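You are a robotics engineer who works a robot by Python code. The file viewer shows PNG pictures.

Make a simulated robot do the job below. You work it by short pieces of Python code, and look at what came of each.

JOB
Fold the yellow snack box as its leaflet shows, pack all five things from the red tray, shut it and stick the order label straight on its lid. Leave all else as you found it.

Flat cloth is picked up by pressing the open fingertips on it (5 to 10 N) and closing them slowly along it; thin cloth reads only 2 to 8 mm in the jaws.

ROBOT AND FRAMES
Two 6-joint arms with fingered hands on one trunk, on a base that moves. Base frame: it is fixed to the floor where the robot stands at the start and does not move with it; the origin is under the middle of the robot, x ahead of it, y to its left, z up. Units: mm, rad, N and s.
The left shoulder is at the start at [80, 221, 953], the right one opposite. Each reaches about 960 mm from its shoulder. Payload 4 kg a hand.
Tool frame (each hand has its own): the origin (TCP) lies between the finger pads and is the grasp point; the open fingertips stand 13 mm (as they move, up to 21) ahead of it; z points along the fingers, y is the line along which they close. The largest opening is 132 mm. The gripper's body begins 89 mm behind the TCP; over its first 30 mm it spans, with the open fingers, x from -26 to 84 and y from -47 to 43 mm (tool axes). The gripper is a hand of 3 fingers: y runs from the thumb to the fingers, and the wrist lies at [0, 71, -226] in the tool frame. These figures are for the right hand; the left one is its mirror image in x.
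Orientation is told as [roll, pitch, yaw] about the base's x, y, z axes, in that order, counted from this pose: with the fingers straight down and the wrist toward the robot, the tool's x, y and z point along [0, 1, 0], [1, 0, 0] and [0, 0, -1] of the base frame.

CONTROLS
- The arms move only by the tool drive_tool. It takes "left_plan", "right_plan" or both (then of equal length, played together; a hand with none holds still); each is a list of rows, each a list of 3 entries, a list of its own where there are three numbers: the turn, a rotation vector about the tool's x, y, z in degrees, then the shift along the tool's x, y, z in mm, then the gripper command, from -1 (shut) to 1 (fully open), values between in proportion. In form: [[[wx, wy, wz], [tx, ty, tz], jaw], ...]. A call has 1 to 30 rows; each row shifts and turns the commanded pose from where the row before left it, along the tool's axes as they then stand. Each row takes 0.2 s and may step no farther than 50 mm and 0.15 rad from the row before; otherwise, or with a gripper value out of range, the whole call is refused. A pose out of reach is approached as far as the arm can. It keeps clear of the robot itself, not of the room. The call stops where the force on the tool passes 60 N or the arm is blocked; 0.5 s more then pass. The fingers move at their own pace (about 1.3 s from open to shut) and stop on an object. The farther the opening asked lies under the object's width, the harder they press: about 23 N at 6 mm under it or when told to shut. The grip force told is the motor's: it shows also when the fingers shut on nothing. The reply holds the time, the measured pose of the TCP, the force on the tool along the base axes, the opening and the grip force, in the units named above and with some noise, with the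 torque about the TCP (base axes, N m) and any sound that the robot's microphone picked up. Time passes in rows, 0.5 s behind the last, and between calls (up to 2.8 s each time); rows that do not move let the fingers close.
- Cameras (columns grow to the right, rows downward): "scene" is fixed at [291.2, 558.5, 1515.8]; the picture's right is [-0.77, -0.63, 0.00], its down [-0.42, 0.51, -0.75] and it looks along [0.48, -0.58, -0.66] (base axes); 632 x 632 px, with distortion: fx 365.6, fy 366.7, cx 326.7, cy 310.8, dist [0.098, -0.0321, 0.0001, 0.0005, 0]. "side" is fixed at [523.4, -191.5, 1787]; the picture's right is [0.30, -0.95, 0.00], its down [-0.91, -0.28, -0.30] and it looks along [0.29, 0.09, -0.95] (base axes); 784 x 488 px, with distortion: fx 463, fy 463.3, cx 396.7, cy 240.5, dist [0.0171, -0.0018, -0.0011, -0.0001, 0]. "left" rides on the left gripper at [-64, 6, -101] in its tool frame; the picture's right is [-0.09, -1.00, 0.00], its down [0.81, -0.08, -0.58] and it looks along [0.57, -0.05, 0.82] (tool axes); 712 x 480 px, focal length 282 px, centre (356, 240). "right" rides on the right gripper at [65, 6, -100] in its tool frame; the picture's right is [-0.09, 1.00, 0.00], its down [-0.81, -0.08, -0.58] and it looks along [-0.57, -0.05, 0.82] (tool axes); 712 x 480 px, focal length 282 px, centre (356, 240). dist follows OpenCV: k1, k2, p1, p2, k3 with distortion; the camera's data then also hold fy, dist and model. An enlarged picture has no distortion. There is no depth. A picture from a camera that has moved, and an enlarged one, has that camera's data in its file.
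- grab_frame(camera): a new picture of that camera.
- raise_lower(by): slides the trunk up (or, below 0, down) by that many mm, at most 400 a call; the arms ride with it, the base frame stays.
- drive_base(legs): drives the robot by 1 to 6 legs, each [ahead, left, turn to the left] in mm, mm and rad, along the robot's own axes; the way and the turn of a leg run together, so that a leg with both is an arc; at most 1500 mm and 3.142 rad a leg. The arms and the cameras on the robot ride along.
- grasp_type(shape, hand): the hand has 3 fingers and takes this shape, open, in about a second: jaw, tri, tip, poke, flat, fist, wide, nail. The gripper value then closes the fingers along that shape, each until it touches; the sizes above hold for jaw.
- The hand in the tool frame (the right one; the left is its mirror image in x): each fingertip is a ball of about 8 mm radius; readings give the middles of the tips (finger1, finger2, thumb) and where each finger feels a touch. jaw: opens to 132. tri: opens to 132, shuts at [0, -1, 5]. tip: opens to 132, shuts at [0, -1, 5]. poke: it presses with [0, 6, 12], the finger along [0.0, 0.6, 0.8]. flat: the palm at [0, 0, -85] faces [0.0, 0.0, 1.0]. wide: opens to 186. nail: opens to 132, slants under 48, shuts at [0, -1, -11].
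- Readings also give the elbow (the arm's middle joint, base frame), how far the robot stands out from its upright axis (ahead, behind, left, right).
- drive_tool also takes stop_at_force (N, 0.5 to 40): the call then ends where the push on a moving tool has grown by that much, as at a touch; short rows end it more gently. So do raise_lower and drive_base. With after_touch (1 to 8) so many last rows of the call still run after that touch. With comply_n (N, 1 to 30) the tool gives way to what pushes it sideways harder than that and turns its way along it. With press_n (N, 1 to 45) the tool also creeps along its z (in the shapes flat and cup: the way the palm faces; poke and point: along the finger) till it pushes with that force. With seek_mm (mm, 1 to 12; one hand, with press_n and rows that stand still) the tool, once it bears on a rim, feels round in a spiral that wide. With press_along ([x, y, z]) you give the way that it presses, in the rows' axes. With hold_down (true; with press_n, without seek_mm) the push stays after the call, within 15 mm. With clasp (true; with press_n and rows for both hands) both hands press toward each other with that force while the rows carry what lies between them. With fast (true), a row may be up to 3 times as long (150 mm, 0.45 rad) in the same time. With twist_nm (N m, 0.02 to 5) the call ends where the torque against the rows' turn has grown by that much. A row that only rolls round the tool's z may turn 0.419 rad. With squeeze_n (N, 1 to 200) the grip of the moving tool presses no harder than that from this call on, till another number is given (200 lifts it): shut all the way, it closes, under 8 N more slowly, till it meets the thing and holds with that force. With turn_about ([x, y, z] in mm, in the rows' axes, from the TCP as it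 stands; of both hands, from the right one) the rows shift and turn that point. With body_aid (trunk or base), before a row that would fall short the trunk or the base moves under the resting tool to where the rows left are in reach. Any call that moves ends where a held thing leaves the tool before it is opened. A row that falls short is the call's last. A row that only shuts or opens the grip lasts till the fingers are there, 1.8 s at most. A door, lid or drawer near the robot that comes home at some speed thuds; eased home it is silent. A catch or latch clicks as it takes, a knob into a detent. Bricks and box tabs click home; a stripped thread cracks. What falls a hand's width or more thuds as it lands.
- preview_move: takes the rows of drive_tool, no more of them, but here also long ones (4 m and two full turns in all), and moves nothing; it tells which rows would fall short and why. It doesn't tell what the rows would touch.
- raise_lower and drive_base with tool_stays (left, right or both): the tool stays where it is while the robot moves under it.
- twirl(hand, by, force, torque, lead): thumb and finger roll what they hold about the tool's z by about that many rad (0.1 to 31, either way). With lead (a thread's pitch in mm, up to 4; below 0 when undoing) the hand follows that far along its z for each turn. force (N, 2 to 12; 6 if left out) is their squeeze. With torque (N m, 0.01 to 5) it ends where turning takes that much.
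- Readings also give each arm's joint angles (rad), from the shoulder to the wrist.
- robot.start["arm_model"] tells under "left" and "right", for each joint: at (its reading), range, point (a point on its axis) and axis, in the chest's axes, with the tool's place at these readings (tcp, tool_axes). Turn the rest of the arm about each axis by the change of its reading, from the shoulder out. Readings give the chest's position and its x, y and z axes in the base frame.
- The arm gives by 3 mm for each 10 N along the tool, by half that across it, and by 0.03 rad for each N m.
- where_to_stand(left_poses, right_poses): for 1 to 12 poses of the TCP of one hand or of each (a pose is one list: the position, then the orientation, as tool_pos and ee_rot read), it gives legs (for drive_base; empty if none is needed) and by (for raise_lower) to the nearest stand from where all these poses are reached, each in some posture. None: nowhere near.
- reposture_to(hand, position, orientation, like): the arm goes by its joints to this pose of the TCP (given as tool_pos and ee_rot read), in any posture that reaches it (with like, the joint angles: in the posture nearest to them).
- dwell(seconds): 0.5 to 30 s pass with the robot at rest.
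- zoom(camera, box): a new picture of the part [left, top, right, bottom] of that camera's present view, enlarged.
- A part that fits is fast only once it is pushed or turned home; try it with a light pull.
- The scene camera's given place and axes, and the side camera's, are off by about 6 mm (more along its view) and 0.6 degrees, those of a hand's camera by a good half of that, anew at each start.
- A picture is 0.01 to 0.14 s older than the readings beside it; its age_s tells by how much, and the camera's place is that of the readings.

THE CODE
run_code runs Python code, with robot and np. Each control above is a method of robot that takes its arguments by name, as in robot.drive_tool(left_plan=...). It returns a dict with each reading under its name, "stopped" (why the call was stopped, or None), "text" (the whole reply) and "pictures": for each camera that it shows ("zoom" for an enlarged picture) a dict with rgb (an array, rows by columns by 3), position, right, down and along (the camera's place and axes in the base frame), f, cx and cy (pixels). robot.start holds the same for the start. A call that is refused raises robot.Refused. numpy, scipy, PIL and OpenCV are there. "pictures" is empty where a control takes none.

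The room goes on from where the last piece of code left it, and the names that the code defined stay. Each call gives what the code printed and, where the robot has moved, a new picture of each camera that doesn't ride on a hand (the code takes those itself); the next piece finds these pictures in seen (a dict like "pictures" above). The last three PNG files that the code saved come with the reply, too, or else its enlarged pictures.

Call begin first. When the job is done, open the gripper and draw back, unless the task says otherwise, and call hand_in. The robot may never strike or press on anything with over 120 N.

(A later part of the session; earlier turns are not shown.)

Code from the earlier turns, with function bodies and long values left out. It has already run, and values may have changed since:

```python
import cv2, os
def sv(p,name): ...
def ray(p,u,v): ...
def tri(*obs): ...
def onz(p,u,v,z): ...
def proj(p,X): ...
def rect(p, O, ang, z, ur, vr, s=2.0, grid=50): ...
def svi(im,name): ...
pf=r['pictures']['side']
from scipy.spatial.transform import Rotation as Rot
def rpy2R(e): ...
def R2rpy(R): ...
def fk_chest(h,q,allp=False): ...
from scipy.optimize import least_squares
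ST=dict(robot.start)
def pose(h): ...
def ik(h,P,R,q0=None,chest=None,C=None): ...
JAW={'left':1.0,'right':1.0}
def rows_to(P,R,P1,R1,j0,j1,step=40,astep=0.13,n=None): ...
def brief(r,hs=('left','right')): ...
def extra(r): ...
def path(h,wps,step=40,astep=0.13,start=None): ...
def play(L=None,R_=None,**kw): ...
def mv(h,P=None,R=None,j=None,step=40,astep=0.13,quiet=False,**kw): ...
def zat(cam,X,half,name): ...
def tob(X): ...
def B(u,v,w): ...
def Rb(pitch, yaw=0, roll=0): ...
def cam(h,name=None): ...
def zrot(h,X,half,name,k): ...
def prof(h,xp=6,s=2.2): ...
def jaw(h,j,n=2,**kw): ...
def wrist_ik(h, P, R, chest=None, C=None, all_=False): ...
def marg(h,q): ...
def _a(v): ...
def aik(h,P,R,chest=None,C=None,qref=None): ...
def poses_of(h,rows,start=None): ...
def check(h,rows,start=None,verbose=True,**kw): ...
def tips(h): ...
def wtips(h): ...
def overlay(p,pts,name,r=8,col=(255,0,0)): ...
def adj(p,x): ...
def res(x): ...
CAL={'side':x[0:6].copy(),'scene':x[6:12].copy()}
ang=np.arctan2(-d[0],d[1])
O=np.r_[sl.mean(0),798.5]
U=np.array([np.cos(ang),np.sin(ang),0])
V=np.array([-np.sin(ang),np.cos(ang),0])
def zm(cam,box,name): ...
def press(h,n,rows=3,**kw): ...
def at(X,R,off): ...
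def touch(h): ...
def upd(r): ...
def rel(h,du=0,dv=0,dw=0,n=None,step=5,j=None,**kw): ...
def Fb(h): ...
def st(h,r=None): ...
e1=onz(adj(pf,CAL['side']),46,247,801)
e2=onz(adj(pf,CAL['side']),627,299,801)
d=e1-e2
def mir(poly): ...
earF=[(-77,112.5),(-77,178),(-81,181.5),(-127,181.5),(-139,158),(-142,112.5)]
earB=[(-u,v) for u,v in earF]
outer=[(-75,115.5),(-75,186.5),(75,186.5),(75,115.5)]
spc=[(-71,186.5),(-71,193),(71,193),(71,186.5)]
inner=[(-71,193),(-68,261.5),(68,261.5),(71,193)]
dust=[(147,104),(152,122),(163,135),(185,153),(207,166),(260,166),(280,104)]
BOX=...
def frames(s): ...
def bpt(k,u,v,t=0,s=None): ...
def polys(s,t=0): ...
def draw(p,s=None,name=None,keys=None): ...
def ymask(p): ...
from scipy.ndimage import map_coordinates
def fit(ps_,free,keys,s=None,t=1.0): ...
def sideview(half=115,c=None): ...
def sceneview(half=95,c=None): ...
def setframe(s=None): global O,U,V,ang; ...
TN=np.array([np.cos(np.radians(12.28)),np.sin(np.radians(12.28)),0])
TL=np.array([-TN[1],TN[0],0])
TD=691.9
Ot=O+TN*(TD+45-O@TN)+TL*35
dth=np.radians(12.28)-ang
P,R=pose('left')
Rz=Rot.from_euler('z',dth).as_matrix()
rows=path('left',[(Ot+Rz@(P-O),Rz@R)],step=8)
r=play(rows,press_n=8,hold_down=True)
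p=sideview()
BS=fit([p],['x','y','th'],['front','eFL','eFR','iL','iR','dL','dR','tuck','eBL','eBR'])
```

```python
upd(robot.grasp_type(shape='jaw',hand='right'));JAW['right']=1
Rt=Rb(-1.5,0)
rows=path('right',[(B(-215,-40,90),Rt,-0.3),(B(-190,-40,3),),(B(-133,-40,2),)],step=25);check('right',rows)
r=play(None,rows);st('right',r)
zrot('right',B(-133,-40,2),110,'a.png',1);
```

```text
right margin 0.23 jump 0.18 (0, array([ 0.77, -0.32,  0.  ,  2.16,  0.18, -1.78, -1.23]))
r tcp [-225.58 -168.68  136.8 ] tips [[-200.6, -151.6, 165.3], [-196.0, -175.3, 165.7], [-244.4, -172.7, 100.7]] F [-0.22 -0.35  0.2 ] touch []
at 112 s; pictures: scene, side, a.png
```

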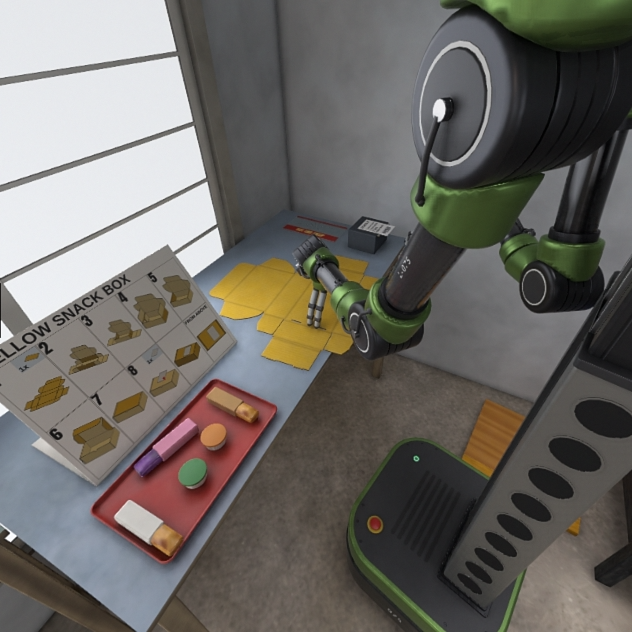

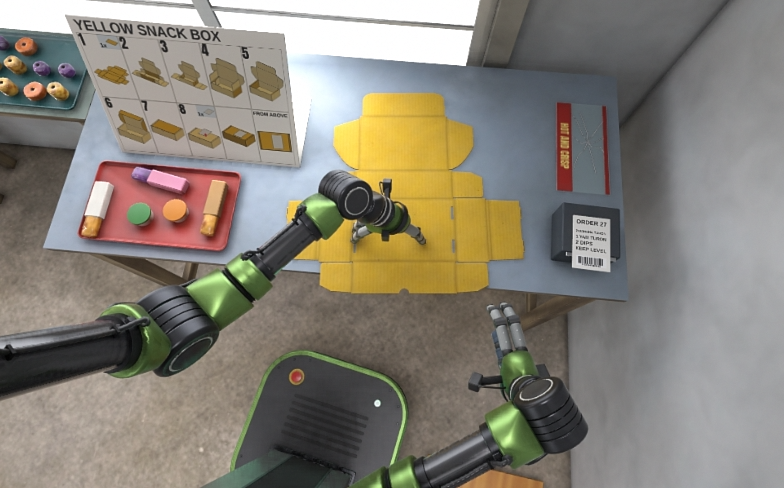

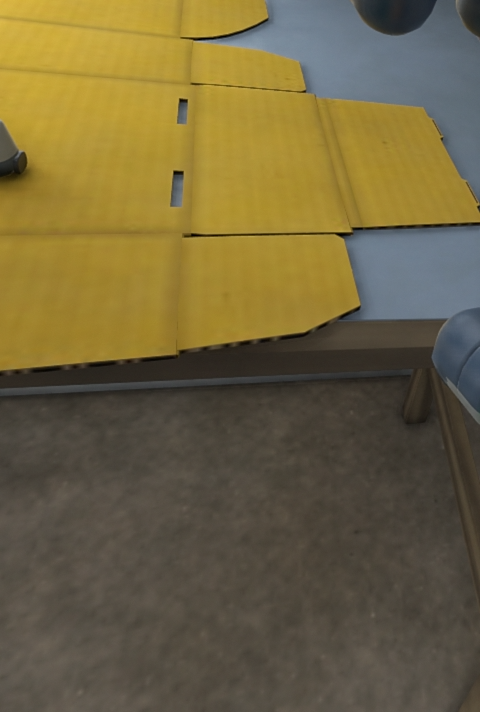

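```python
print(r['text']);print(len(rows))
```

```text
time_s: 112.1
left_tool_pos: [815.2, -78.3, 815.0]
left_ee_rot: [-0.003, -0.002, 1.787]
left_force: [1.1, -0.1, 8.3]
left_still pressing with: 8
left_wrist_torque: [0.22, 0.12, -0.03]
left_width: 131.1
left_finger_force: 0.0
left_shape: jaw
left_fingertips: [[-12.3, 73.9, 5.3], [11.6, 73.4, 5.7], [0.2, -74.7, 4.1]]
left_touch: [[-10.7, 73.9, 11.8], [11.8, 74.7, 12.1], [0.2, -74.2, 10.8]]
left_joint angles: [-0.487, 0.246, 0.0, 1.271, 0.583, -1.094, 2.108]
left_elbow: [496.7, 147.5, 1096.9]
right_tool_pos: [681.3, -333.6, 937.8]
right_ee_rot: [-0.025, -0.961, 0.495]
right_force: [-0.1, -0.4, 0.2]
right_wrist_torque: [0.02, 0.01, 0.04]
right_width: 61.7
right_finger_force: 5.1
right_shape: jaw
right_fingertips: [[12.2, 39.3, 6.1], [-11.9, 39.6, 6.6], [-0.3, -40.6, 4.9]]
right_joint angles: [0.785, -0.405, 0.0, 2.182, 0.248, -1.676, -1.216]
right_elbow: [308.8, -154.2, 1090.5]
right hand out of reach, approached as far as the arm can: row 3 (row 3: the arm would meet the robot's body; short by 22.0 mm and 0.087 rad)
right joints allow a turn about the tool's z of: [0.524, 0.0]
trunk travel left (down, up): [-705.0, 135.0]
robot x, y, heading: [309.0, -13.8, 0.006]
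stands out: [597.0, 290.0, 317.0, 443.0]
chest position: [306.5, -14.9, 1451.6]
chest axes: [[1.0, 0.0055, -0.001], [-0.0055, 1.0, 0.0007], [0.001, -0.0007, 1.0]]
15
at 112 s; pictures: none, as the robot has not moved
```

```python
def short(r): return ' '.join(l for l in r['text'].split('\n') if any(k in l for k in('out of reach','sound','heard','click','short','thud')))
def st(h,r=None):
    print(h[0],'tcp',tob(pose(h)[0]).round(1),'w',ST[h+'_width'],'F',Fb(h).round(1),'touch',[None if t is None else t.round(1).tolist() for t in touch(h)],'' if r is None else (r['stopped'] or '')[:70]+short(r))
def elbow(h,q): return fk_chest(h,q,True)[2][3]
def check(h,rows,start=None,verbose=True,**kw):
    q=np.array(ST[h+'_joint angles']) if start is None else aik(h,*start,**kw);mm=9;jump=0;qm=None;em=999
    if q is None:
        if verbose: print(h,'start out of reach')
        return -1
    for i,(P,R,j) in enumerate(poses_of(h,rows,start)):
        qn=aik(h,P,R,qref=q,**kw)
        if qn is None:
            if verbose: print(h,'OUT OF REACH at row',i,tob(P))
            return -1
        jump=max(jump,np.abs(qn-q).max());q=qn;m=marg(h,q);e=elbow(h,q);em=min(em,np.hypot(max(e[0]+20,0),abs(e[1])))
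        if m<mm: mm=m;qm=(i,q.round(2).tolist())
    if verbose: print(h,'margin %.2f jump %.2f elbow %.0f'%(mm,jump,em),qm)
    return mm if (jump<1.2 and em>160) else -1
r=rel('left',dw=90,step=20)
r=upd(robot.drive_base(legs=[[-90,0,0]]));print(ST['robot x, y, heading'])
r=mv('right',B(-230,-150,230),Rb(-1.2,0),quiet=True);st('right',r)
r=mv('left',B(0,60,200),None,quiet=True);st('left',r)
r=upd(robot.raise_lower(by=-90))
rows=path('right',[(B(-215,-40,90),Rt,-0.3),(B(-190,-40,3),),(B(-133,-40,2),)],step=25)
if check('right',rows)>0: r=play(None,rows);st('right',r)
zrot('right',B(-133,-40,2),110,'a.png',1);
```

```text
[218.8, -15.8, 0.006]
r tcp [-229.8 -148.5  227.9] w 46.4 F [ 0.7  0.1 -1.1] touch [] 
l tcp [ -1.4  61.8 200. ] w 131.2 F [ 0.6  0.5 -0.7] touch [] 
right margin 0.29 jump 0.17 elbow 149 (0, [0.57, -0.43, 0.0, 2.28, 0.42, -1.48, -0.83])
at 120 s; pictures: scene, side, a.png
```

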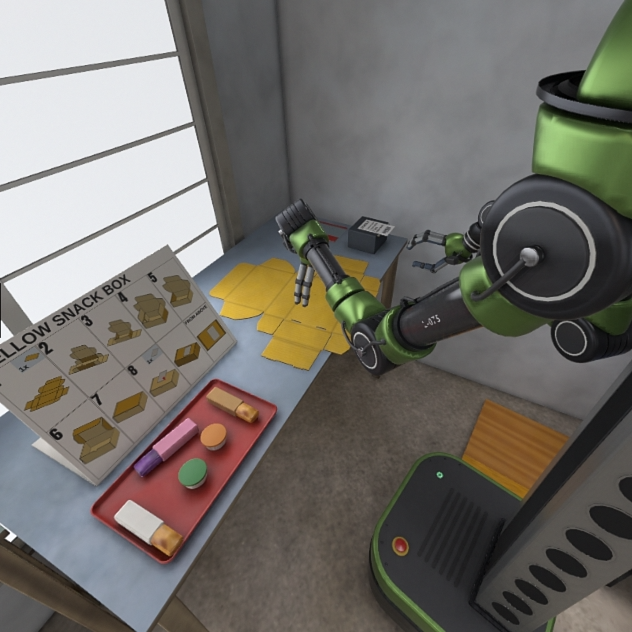

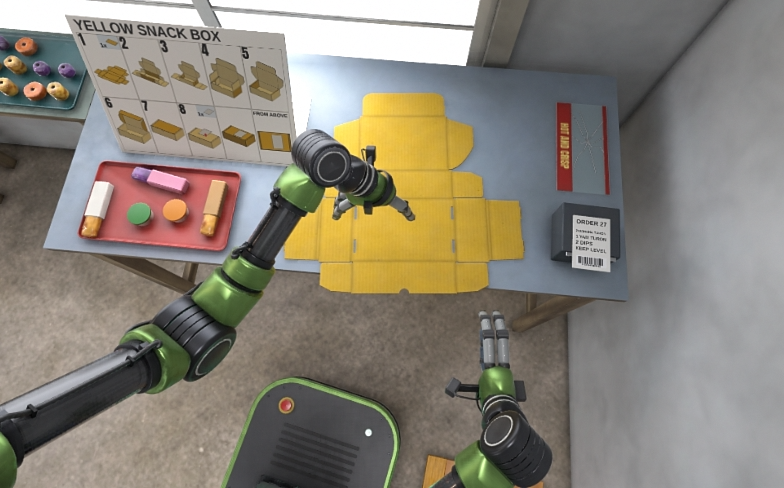

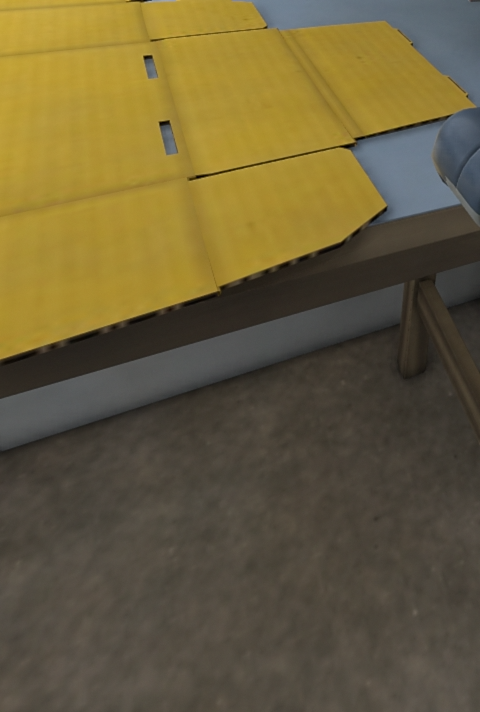

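```python
rows=path('right',[(B(-200,-40,100),Rb(-1.3,0),-0.3),(B(-185,-40,3),Rt),(B(-133,-40,2),)],step=25)
check('right',rows);r=play(None,rows);st('right',r)
zrot('right',B(-133,-40,2),110,'a.png',1);
```

```text
right margin 0.27 jump 0.14 elbow 163 (0, [0.54, -0.4, 0.0, 2.29, 0.38, -1.53, -0.79])
r tcp [-224.5 -125.1  130.3] w 46.4 F [-0.8  0.  -0.2] touch [] right hand out of reach, approached as far as the arm can: row 2 (row 2: the arm would meet the robot's body; short by 23.0 mm and 0.017 rad)
at 121 s; pictures: scene, side, a.png
```

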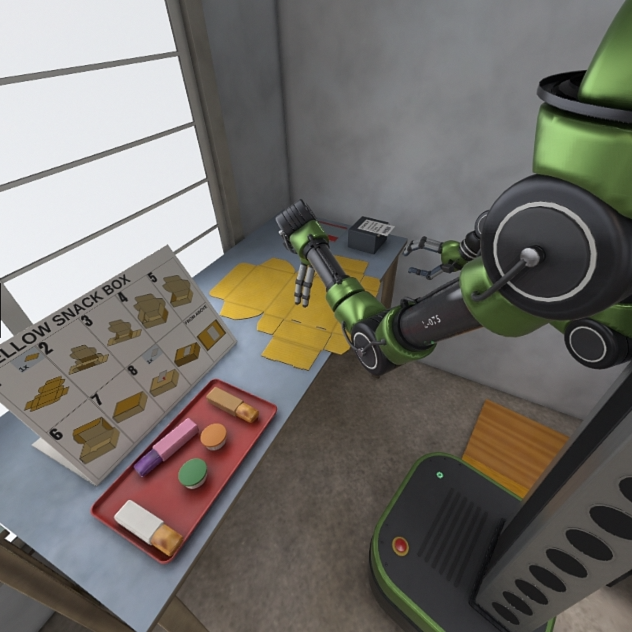

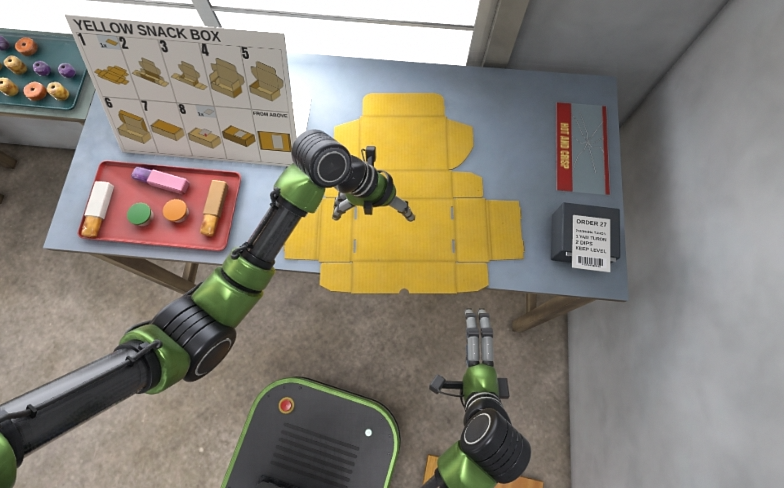

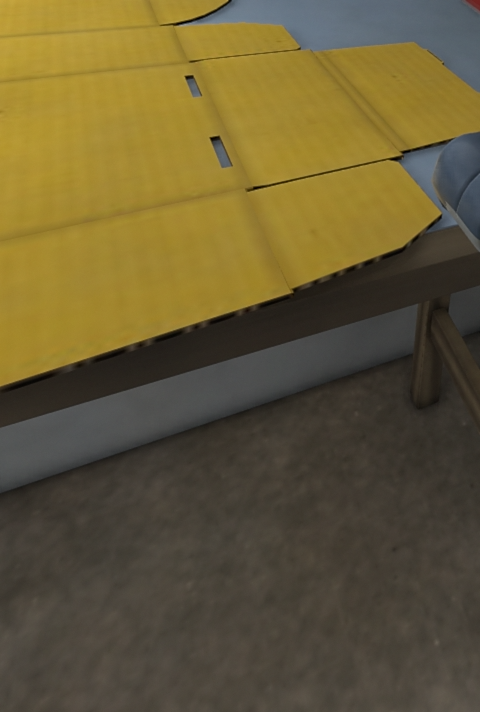

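```python
print(ST['right_elbow'],ST['chest position'],ST['right_joint angles'],elbow('right',ST['right_joint angles']))
rows=path('right',[(B(-150,-125,130),Rb(-1.15,-0.15),-0.3),(B(-150,-60,110),Rb(-1.3,-0.15)),(B(-175,-40,50),Rb(-1.45,0)),(B(-175,-40,3),Rt),(B(-133,-40,2),)],step=25)
check('right',rows);print(robot.preview_move(right_plan=rows)['text'])
```

```text
[196.0, -175.4, 1005.8] [220.3, -15.2, 1364.2] [0.538, -0.417, 0.0, 2.304, 0.377, -1.517, -0.782] [ -22.58 -160.83 -358.18]
right margin 0.29 jump 0.18 elbow 181 (0, [0.42, -0.37, 0.0, 2.28, 0.3, -1.51, -0.62])
every row is in reach
right fingertips at the last pose, as now bent (base frame): [[735.0, -170.0, 835.0], [743.0, -193.0, 835.0], [734.0, -183.0, 772.0]]
at 121 s; pictures: scene, side
```

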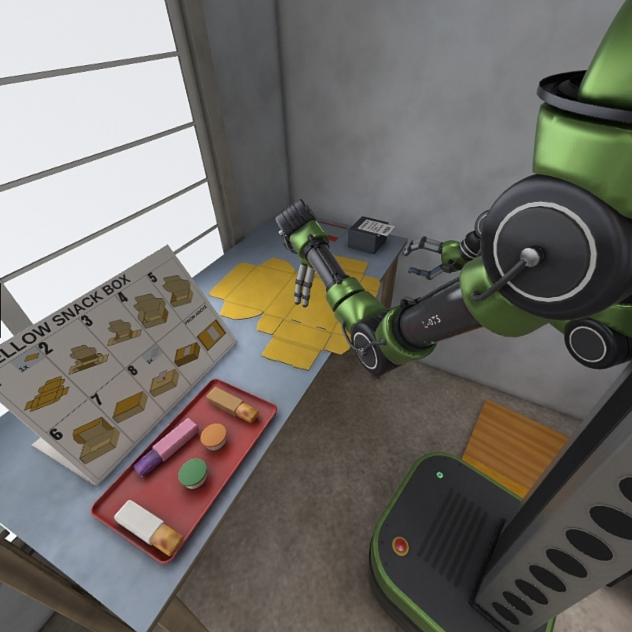

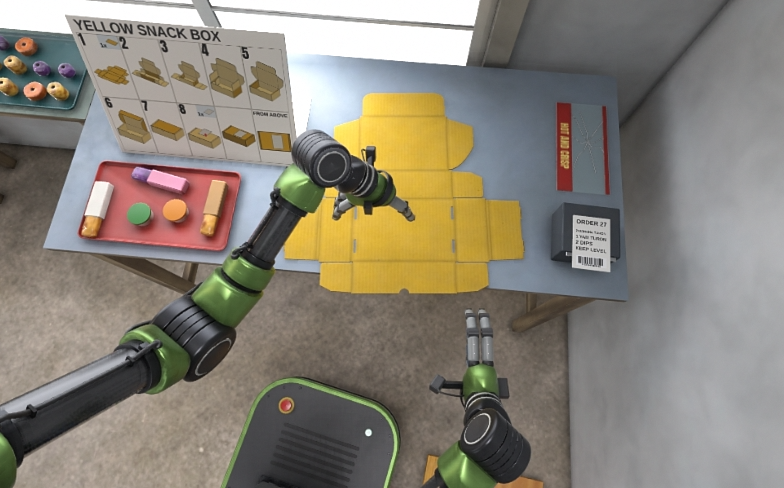

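```python
r=play(None,rows);st('right',r)
zrot('right',B(-133,-40,2),110,'a.png',1);
```

```text
r tcp [-132.2  -41.     2.6] w 46.4 F [-0.1  0.3  0.1] touch []
at 124 s; pictures: scene, side, a.png
```

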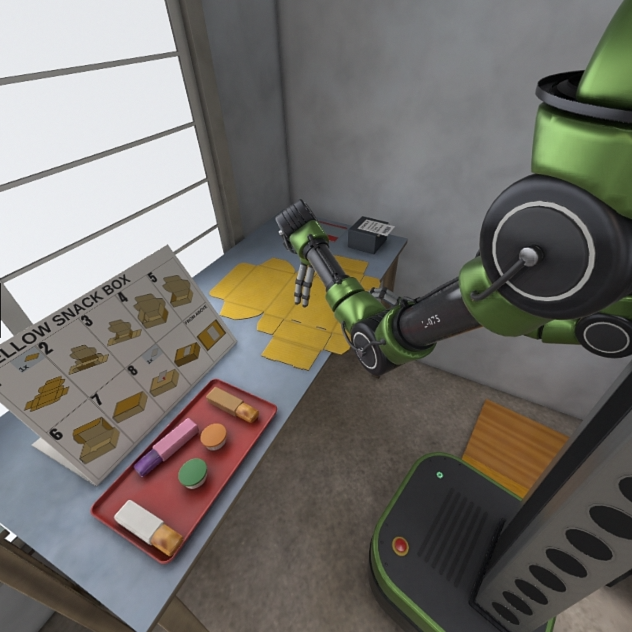

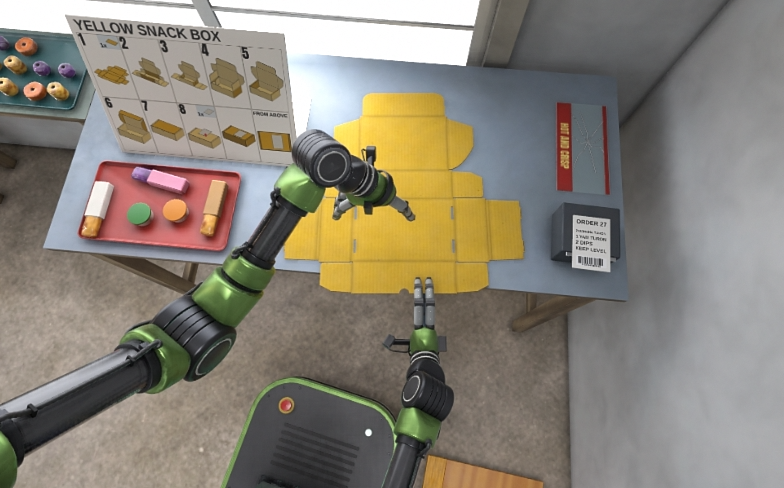

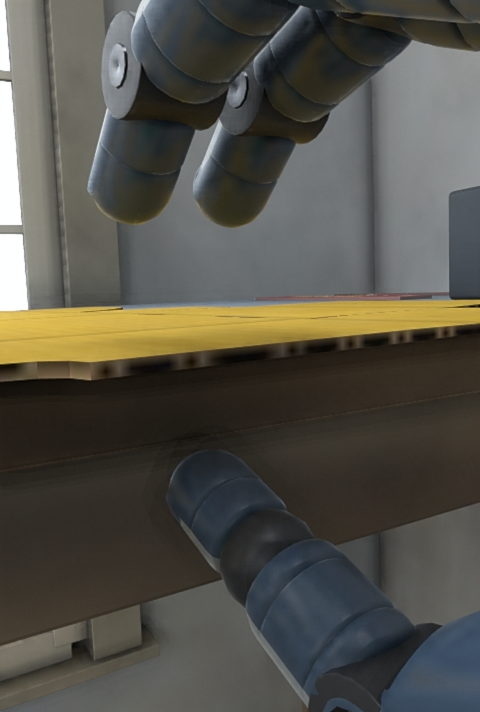

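```python
r=jaw('right',-1,3,squeeze_n=12);st('right',r);print(ST['right_finger_force'],ST['right_fingertips'])
Ot=O+TN*(TD+48-O@TN)+TL*18;dth=np.radians(12.28)-ang
P,R=pose('right');Rz=Rot.from_euler('z',dth).as_matrix()
rows=path('right',[(Ot+Rz@(P-O),Rz@R)],step=8)
if check('right',rows)>0:
    r=play(None,rows);st('right',r)
    BS.update(x=Ot[0],y=Ot[1],th=12.28);setframe()
p=sideview(125);BS=fit([p],['x','y','th'],['front','eFL','eFR','iL','iR','dL','dR','tuck','eBL','eBR']);draw(p,name='a.png');setframe();print(O@TN-TD)
```

```text
r tcp [-132.1  -40.9    2.9] w 1.9 F [ 0.2 -1.2 -0.4] touch [[-127.0, -29.0, 2.0], [-126.7, -53.1, 1.9], [-129.2, -40.4, -0.5]] 
12.4 [[11.6, 4.6, 4.9], [-12.1, 4.5, 5.3], [0.0, -10.2, 3.0]]
right margin 0.58 jump 0.07 elbow 214 (9, [-0.12, -0.57, 0.0, 1.84, 0.14, -0.47, -0.18])
r tcp [-198.    -6.1    4.3] w 1.9 F [-0.8 -0.2 -0.8] touch [[-191.6, 5.5, 4.2], [-194.1, -18.5, 4.0], [-195.3, -6.3, 1.2]] 
{'x': 779.6, 'y': -105.9, 'th': 10.7} inl 0.79
47.320869720236146
at 130 s; pictures: scene, side, a.png
```

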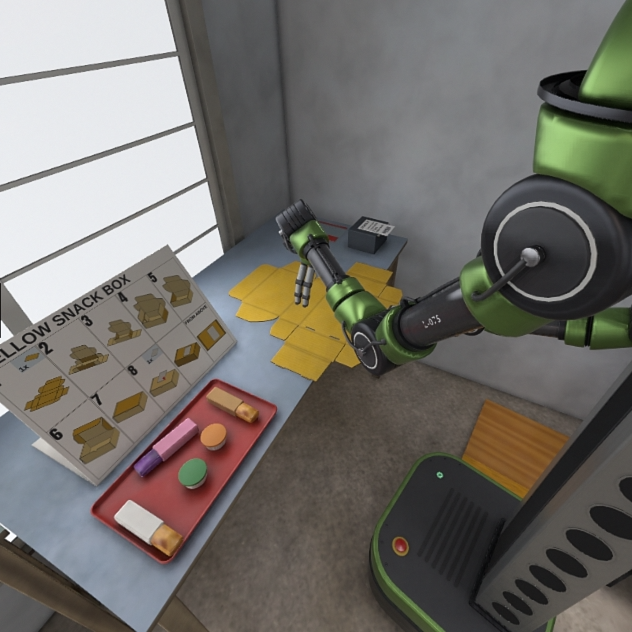

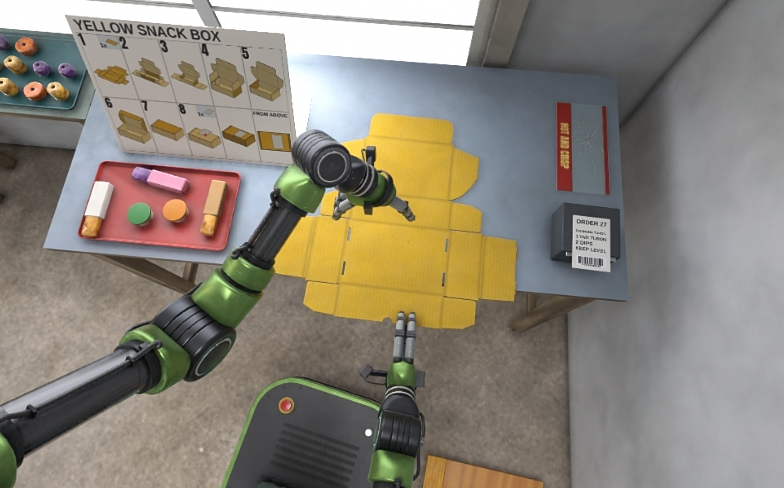

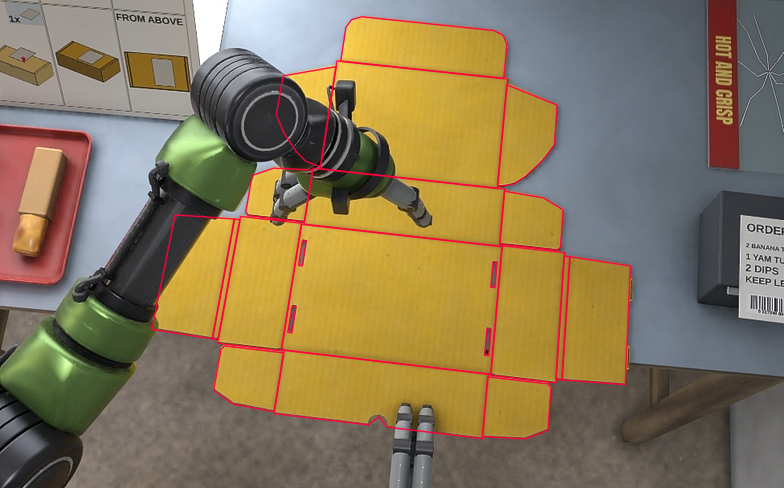

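```python
r=jaw('right',0.3,3,squeeze_n=200)
r=upd(robot.raise_lower(by=-25,tool_stays='both'));print(ST['chest position'],r['stopped'])
rows=path('left',[(B(118,20,60),Rb(0,np.pi/2)),(B(118,20,24),)])
if check('left',rows)>0:
    play(rows)
    r=mv('left',B(118,20,8),None,step=2,stop_at_force=3,quiet=True);st('left',r)
    r=press('left',12,4,hold_down=True);st('left',r)
st('right');print(ST['right_fingertips'])
THJ=np.array([0,-51.5,4.])
def arcC1(th,rad=198,v=-20):
    t=np.radians(th);return B(74-rad*np.cos(t)-9*np.sin(t),v,1.5+rad*np.sin(t)-9*np.cos(t))
wps=[(at(arcC1(a),Rb(-1.5+np.radians(a)*0.45),THJ),Rb(-1.5+np.radians(a)*0.45)) for a in range(-5,56,5)]
rowsR=path('right',wps,step=20);check('right',rowsR)
```

```text
[219.2, -16.2, 1336.9] None
left margin 0.50 jump 0.18 elbow 350 (0, [-0.34, 0.57, 0.0, 1.33, 0.58, -1.51, 2.2])
l tcp [120.   18.7  13.9] w 130.1 F [-0.8  0.4  1.1] touch [[131.8, 92.7, 2.0], None, [121.0, -56.1, 1.6]] stopped in row 8 (left hand): the force on the tool changed by as much
l tcp [120.3  18.8  13.1] w 132.0 F [-1.7  1.3 12.4] touch [[130.8, 93.2, 1.5], [108.6, 92.3, 1.5], [120.2, -55.4, 2.7]] 
r tcp [-131.5  -40.2    3.8] w 83.7 F [0.3 0.7 0.4] touch [] 
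[[12.1, 49.9, 4.7], [-11.6, 50.2, 4.9], [0.7, -52.0, 4.3]]
right margin 0.03 jump 0.19 elbow 239 (13, [-0.23, 0.0, 0.0, 2.34, -0.02, -1.98, 0.04])
at 137 s; pictures: scene, side
```

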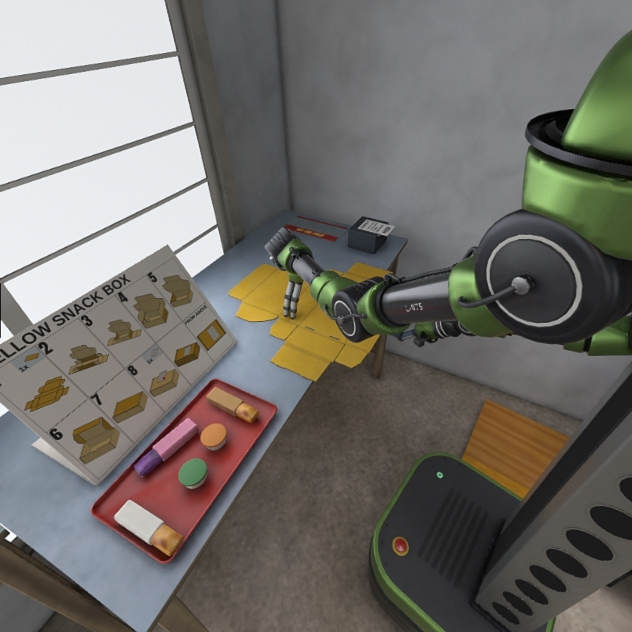

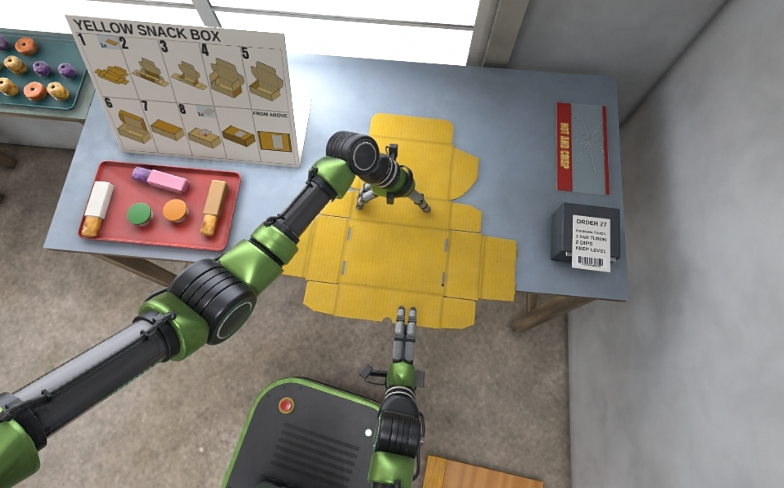

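```python
def wC1(a): 
    R=Rb(-1.5+np.radians(a)*0.3);return (at(arcC1(a),R,THJ),R)
r=play(None,path('right',[wC1(a) for a in range(-5,31,5)],step=12));r=upd(robot.dwell(seconds=1));st('right',r);print(ST['right_mean force'],ST['left_mean force'])
p=sideview(125);p2=sceneview();sv(p,'a.png');sv(p2,'b.png');cam('left','c.png');
```

```text
r tcp [-93.7 -19.1 145. ] w 85.3 F [-0.8  0.6 -0.8] touch [None, None, [-97.1, -19.2, 100.7]] 
[-0.47, -0.46, -1.54] [-2.12, 0.62, 12.92]
at 142 s; pictures: scene, side, a.png, b.png, c.png
```

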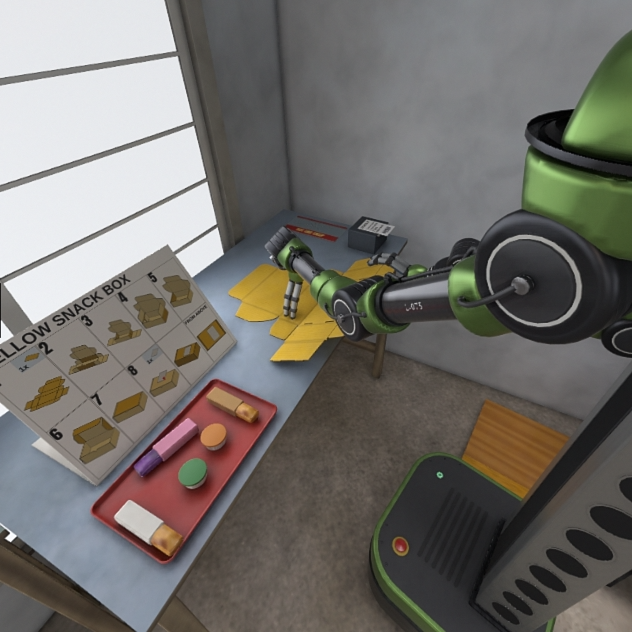

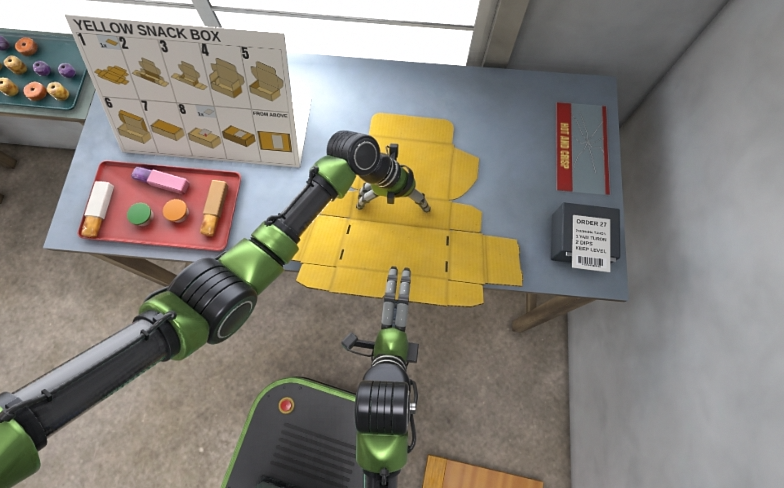

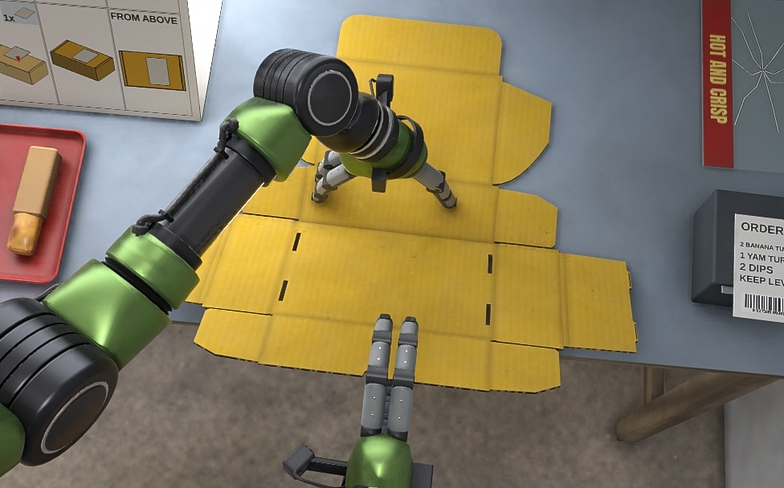

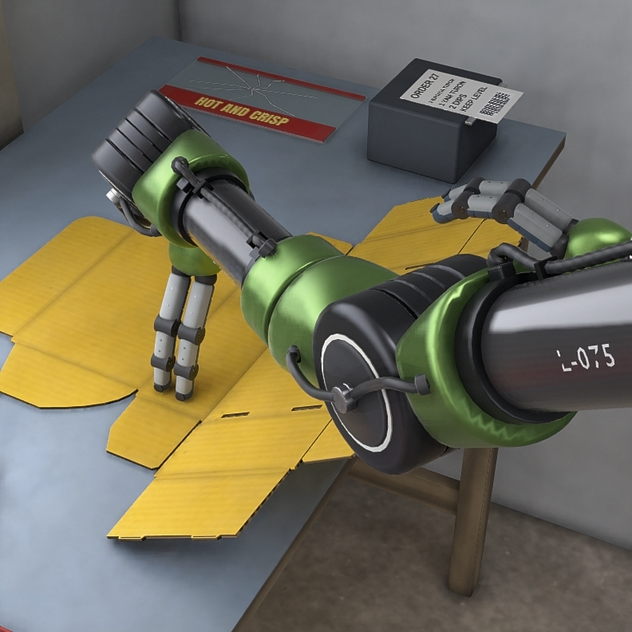

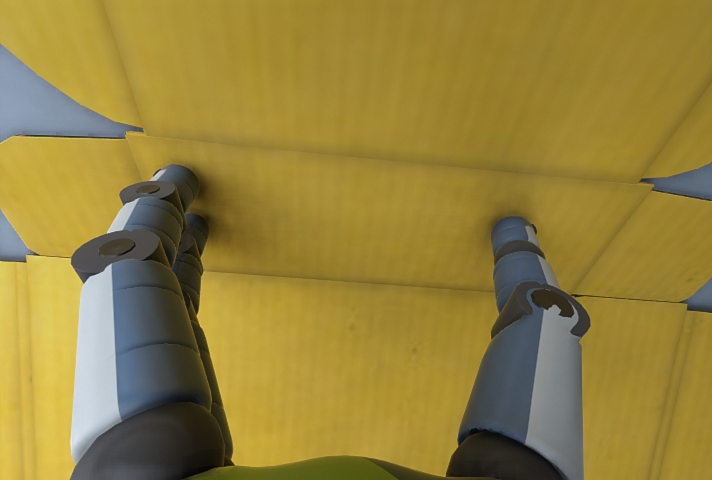

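```python
_frames=frames
def frames(s):
    if s.get('tilt',0)==0: return _frames(s)
    s2=dict(s);s2['back']=s['back']+s['tilt'];F=_frames(s2);Rb_,tb=F['base']
    h=Rb_@np.array([74,0,0.])+tb;Rh=Rot.from_rotvec(Rb_[:,1]*np.radians(s['tilt'])).as_matrix()
    return {k:(Rh@R,Rh@(t-h)+h) for k,(R,t) in F.items()}
r=play(None,path('right',[wC1(a) for a in range(35,51,5)],step=12));r=upd(robot.dwell(seconds=2));st('right',r);print(ST['right_mean force'],ST['left_mean force'])
BS['tilt']=48;p=sideview(125);p2=sceneview();s=fit([p,p2],['tilt','front'],['front','eFL','eFR','iL','iR','oL','oR'])
for a in range(45,5,-5):
    r=play(None,path('right',[wC1(a)],step=12));r=upd(robot.dwell(seconds=0.7));print(a,ST['right_mean force'],touch('right'))
    if not touch('right') and a<35: break
BS['tilt']=a+5;p=sideview(125);p2=sceneview();s=fit([p,p2],['tilt','front'],['front','eFL','eFR','iL','iR','oL','oR']);draw(p,s,'a.png');draw(p2,s,'b.png');
```

```text
r tcp [-47.8 -19.9 197.3] w 86.5 F [-1.2 -0.7 -0.8] touch [None, None, [-54.3, -20.2, 152.4]] 
[-0.69, -0.53, -1.39] [-1.58, 0.68, 12.67]
{'tilt': 48.8, 'front': 4.7} inl 0.62
45 [-1.41, -0.22, -0.41] [None, None, array([-63.97, -20.4 , 139.11])]
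40 [-0.74, 0.0, -0.53] [None, None, array([-77.4 , -18.71, 127.68])]
35 [-0.44, -0.06, -0.46] [None, None, array([-90.7 , -20.82, 113.93])]
30 [-0.38, -0.01, -0.35] [None, None, array([-96.53, -21.6 ,  97.51])]
25 [-0.42, 0.17, -0.4] []
{'tilt': 25.5, 'front': 3.8} inl 0.63
at 155 s; pictures: scene, side, a.png, b.png
```

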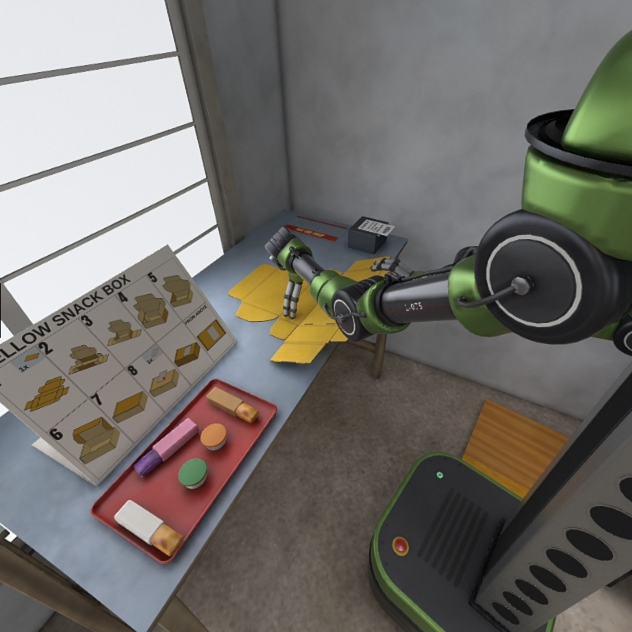

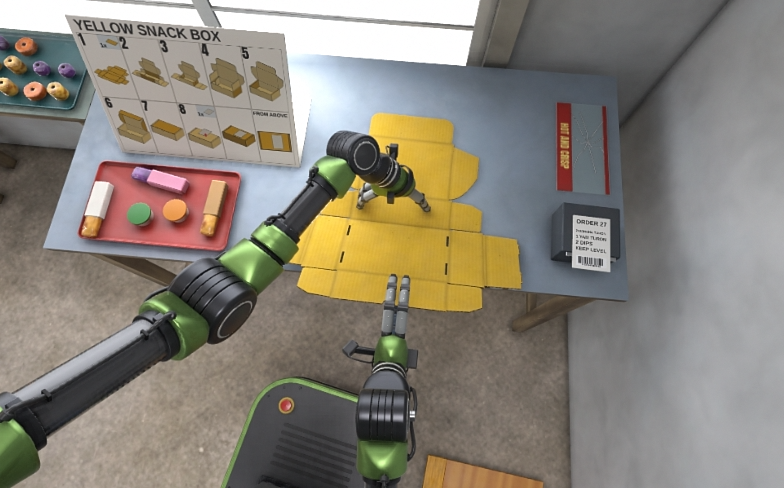

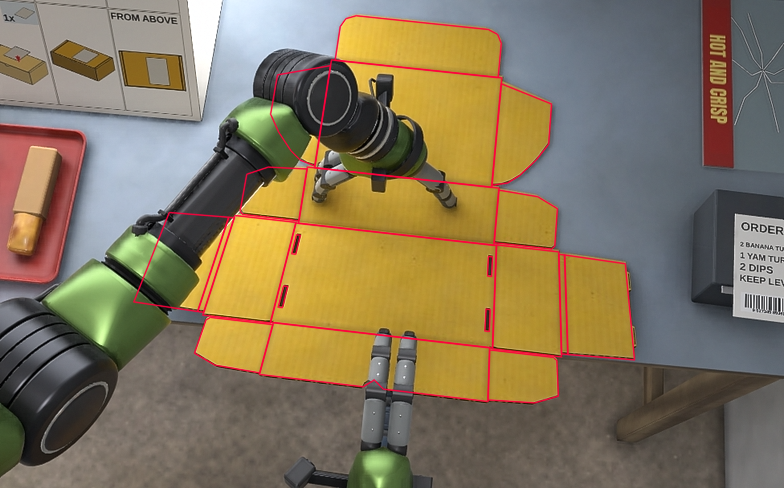

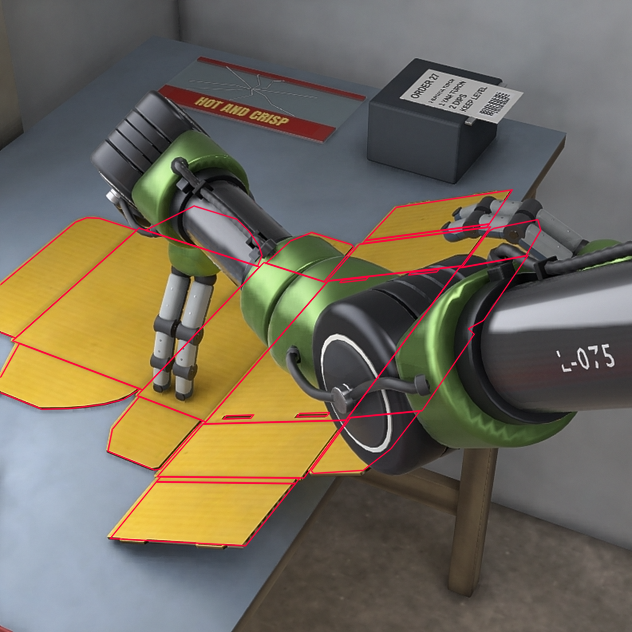

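```python
BS=s
Rg=Rb(-1.57+np.radians(27));Pg=bpt('front',-130,-55)
r=play(None,path('right',[(Pg,Rg,0.0)],step=12));r=jaw('right',-1,3,squeeze_n=10);st('right',r)
r=play(path('left',[(B(100,30,70),),(B(20,40,130),None,0.5)],step=20));st('left',r)
def about(P,R,h,ax,deg):
    Rh=Rot.from_rotvec(np.array(ax)*np.radians(deg)).as_matrix();return Rh@(P-h)+h,Rh@R
P,R=pose('right')
r=play(None,path('right',[about(P,R,B(74,0,1.5),V,-a) for a in np.linspace(4,25.5,7)],step=12));st('right',r)
BS.update(tilt=0,back=25);p=sideview(125);p2=sceneview()
BS=fit([p,p2],['x','y','th','front','back'],['front','eFL','eFR','iL','iR','oL','oR','dL','dR','tuck','eBL','eBR']);setframe();draw(p,BS,'a.png');draw(p2,BS,'b.png');
```

```text
r tcp [-106.   -54.    92.4] w 0.8 F [ 1.8 -0.5 -0.3] touch [[-101.2, -42.0, 89.4], [-101.7, -64.7, 89.7], [-105.5, -53.6, 86.9]] 
l tcp [ 20.1  42.3 124. ] w 98.8 F [-0.4  0.1 -0.1] touch [] 
r tcp [-128.6  -54.     7.9] w 0.0 F [0.8 0.8 0.6] touch [[-123.5, -42.3, 7.0], [-124.1, -66.1, 7.2], [-125.5, -54.4, 3.5]] 
{'x': 780.7, 'y': -105.4, 'th': 10.8, 'front': 5.2, 'back': 20.4} inl 0.68
at 167 s; pictures: scene, side, a.png, b.png
```

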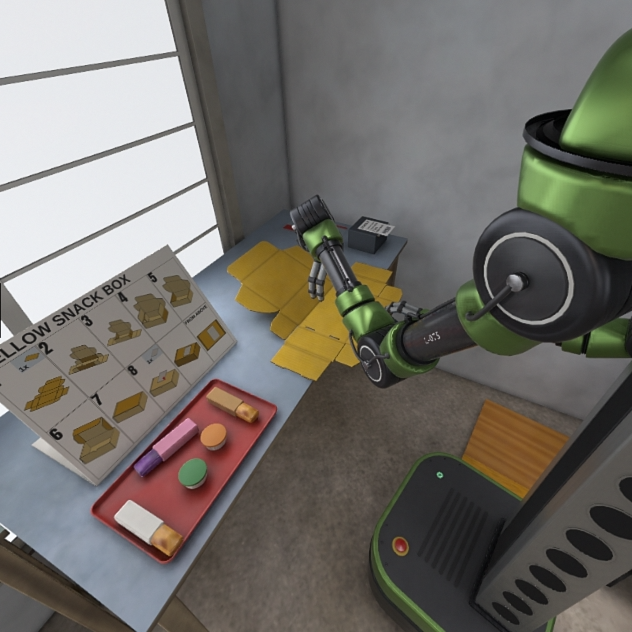

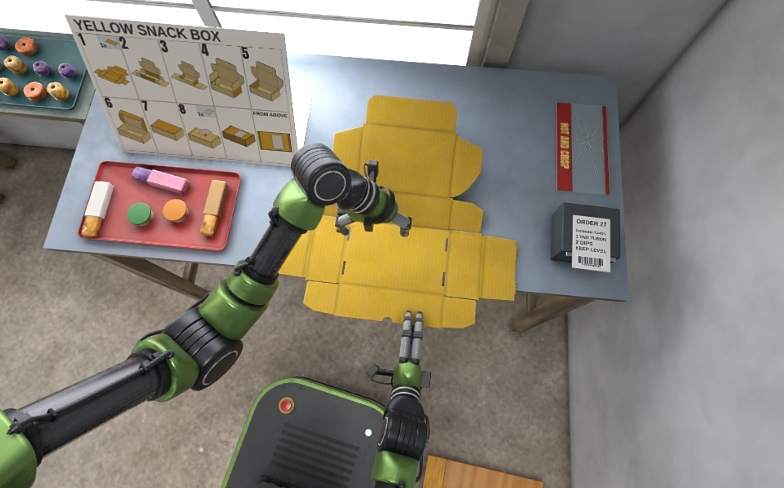

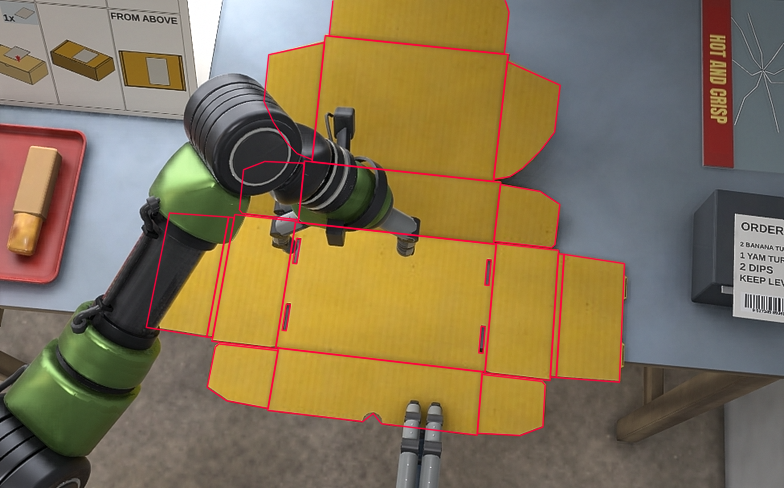

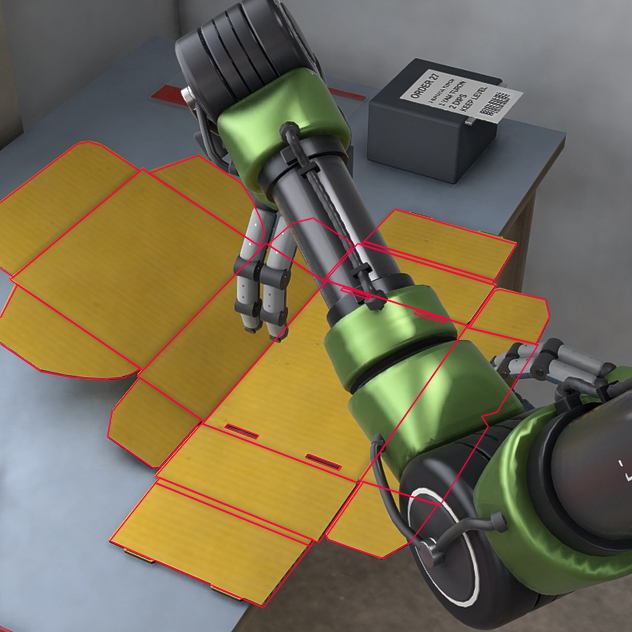

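```python
def hold(h,u,v,R,j,N,w0=26,wap=60):
    rows=path(h,[(B(u,v,wap),R,j),(B(u,v,w0),)],step=30)
    if check(h,rows)<0: return None
    r=play(*( (rows,None) if h=='left' else (None,rows)))
    r=mv(h,B(u,v,w0-20),None,step=2,stop_at_force=3,quiet=True)
    r=press(h,N,5,hold_down=True);st(h,r);return r
hold('left',-8,38,Rb(0,np.pi/2),0.5,20)
r=jaw('right',0.3,3,squeeze_n=200)
def wF(a,v=-62,rad=55):
    t=np.radians(a);R=Rb(-1.5+max(0,np.radians(a))*0.1)
    X=B(-74-rad*np.cos(t)-10*np.sin(t),v,1.5+rad*np.sin(t)-10*np.cos(t));return (at(X,R,THJ),R)
rows=path('right',[wF(a) for a in range(-10,91,10)],step=12);check('right',rows)
r=play(None,rows);r=upd(robot.dwell(seconds=0.7));st('right',r);print(ST['right_mean force']);st('left')
BS['front']=90;p=sideview(100);p2=sceneview();draw(p,BS,'a.png');draw(p2,BS,'b.png');cam('left','c.png');
```

```text
left margin 0.42 jump 0.05 elbow 290 (0, [-0.41, 0.43, 0.0, 1.59, 0.57, -1.58, 2.29])
l tcp [-6.5 37.8 14.8] w 96.9 F [-2.2  0.2 18.3] touch [[4.0, 99.6, 2.3], [-18.9, 99.5, 2.4], [-7.7, -26.0, 2.6]] 
right margin 0.32 jump 0.06 elbow 224 (11, [-0.06, -0.46, 0.0, 2.24, 0.08, -1.13, -0.13])
r tcp [-76.6 -62.9 110.2] w 84.2 F [-2.6  0.3  0.3] touch [None, None, [-75.3, -62.1, 59.5]] 
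[-3.27, -0.84, -0.77]
l tcp [-6.8 36.7 15.9] w 98.5 F [ 0.  -0.4 18.8] touch [[3.2, 97.5, 1.8], [-20.0, 97.8, 3.2], [-7.5, -27.6, 3.2]]
at 179 s; pictures: scene, side, a.png, b.png, c.png
```

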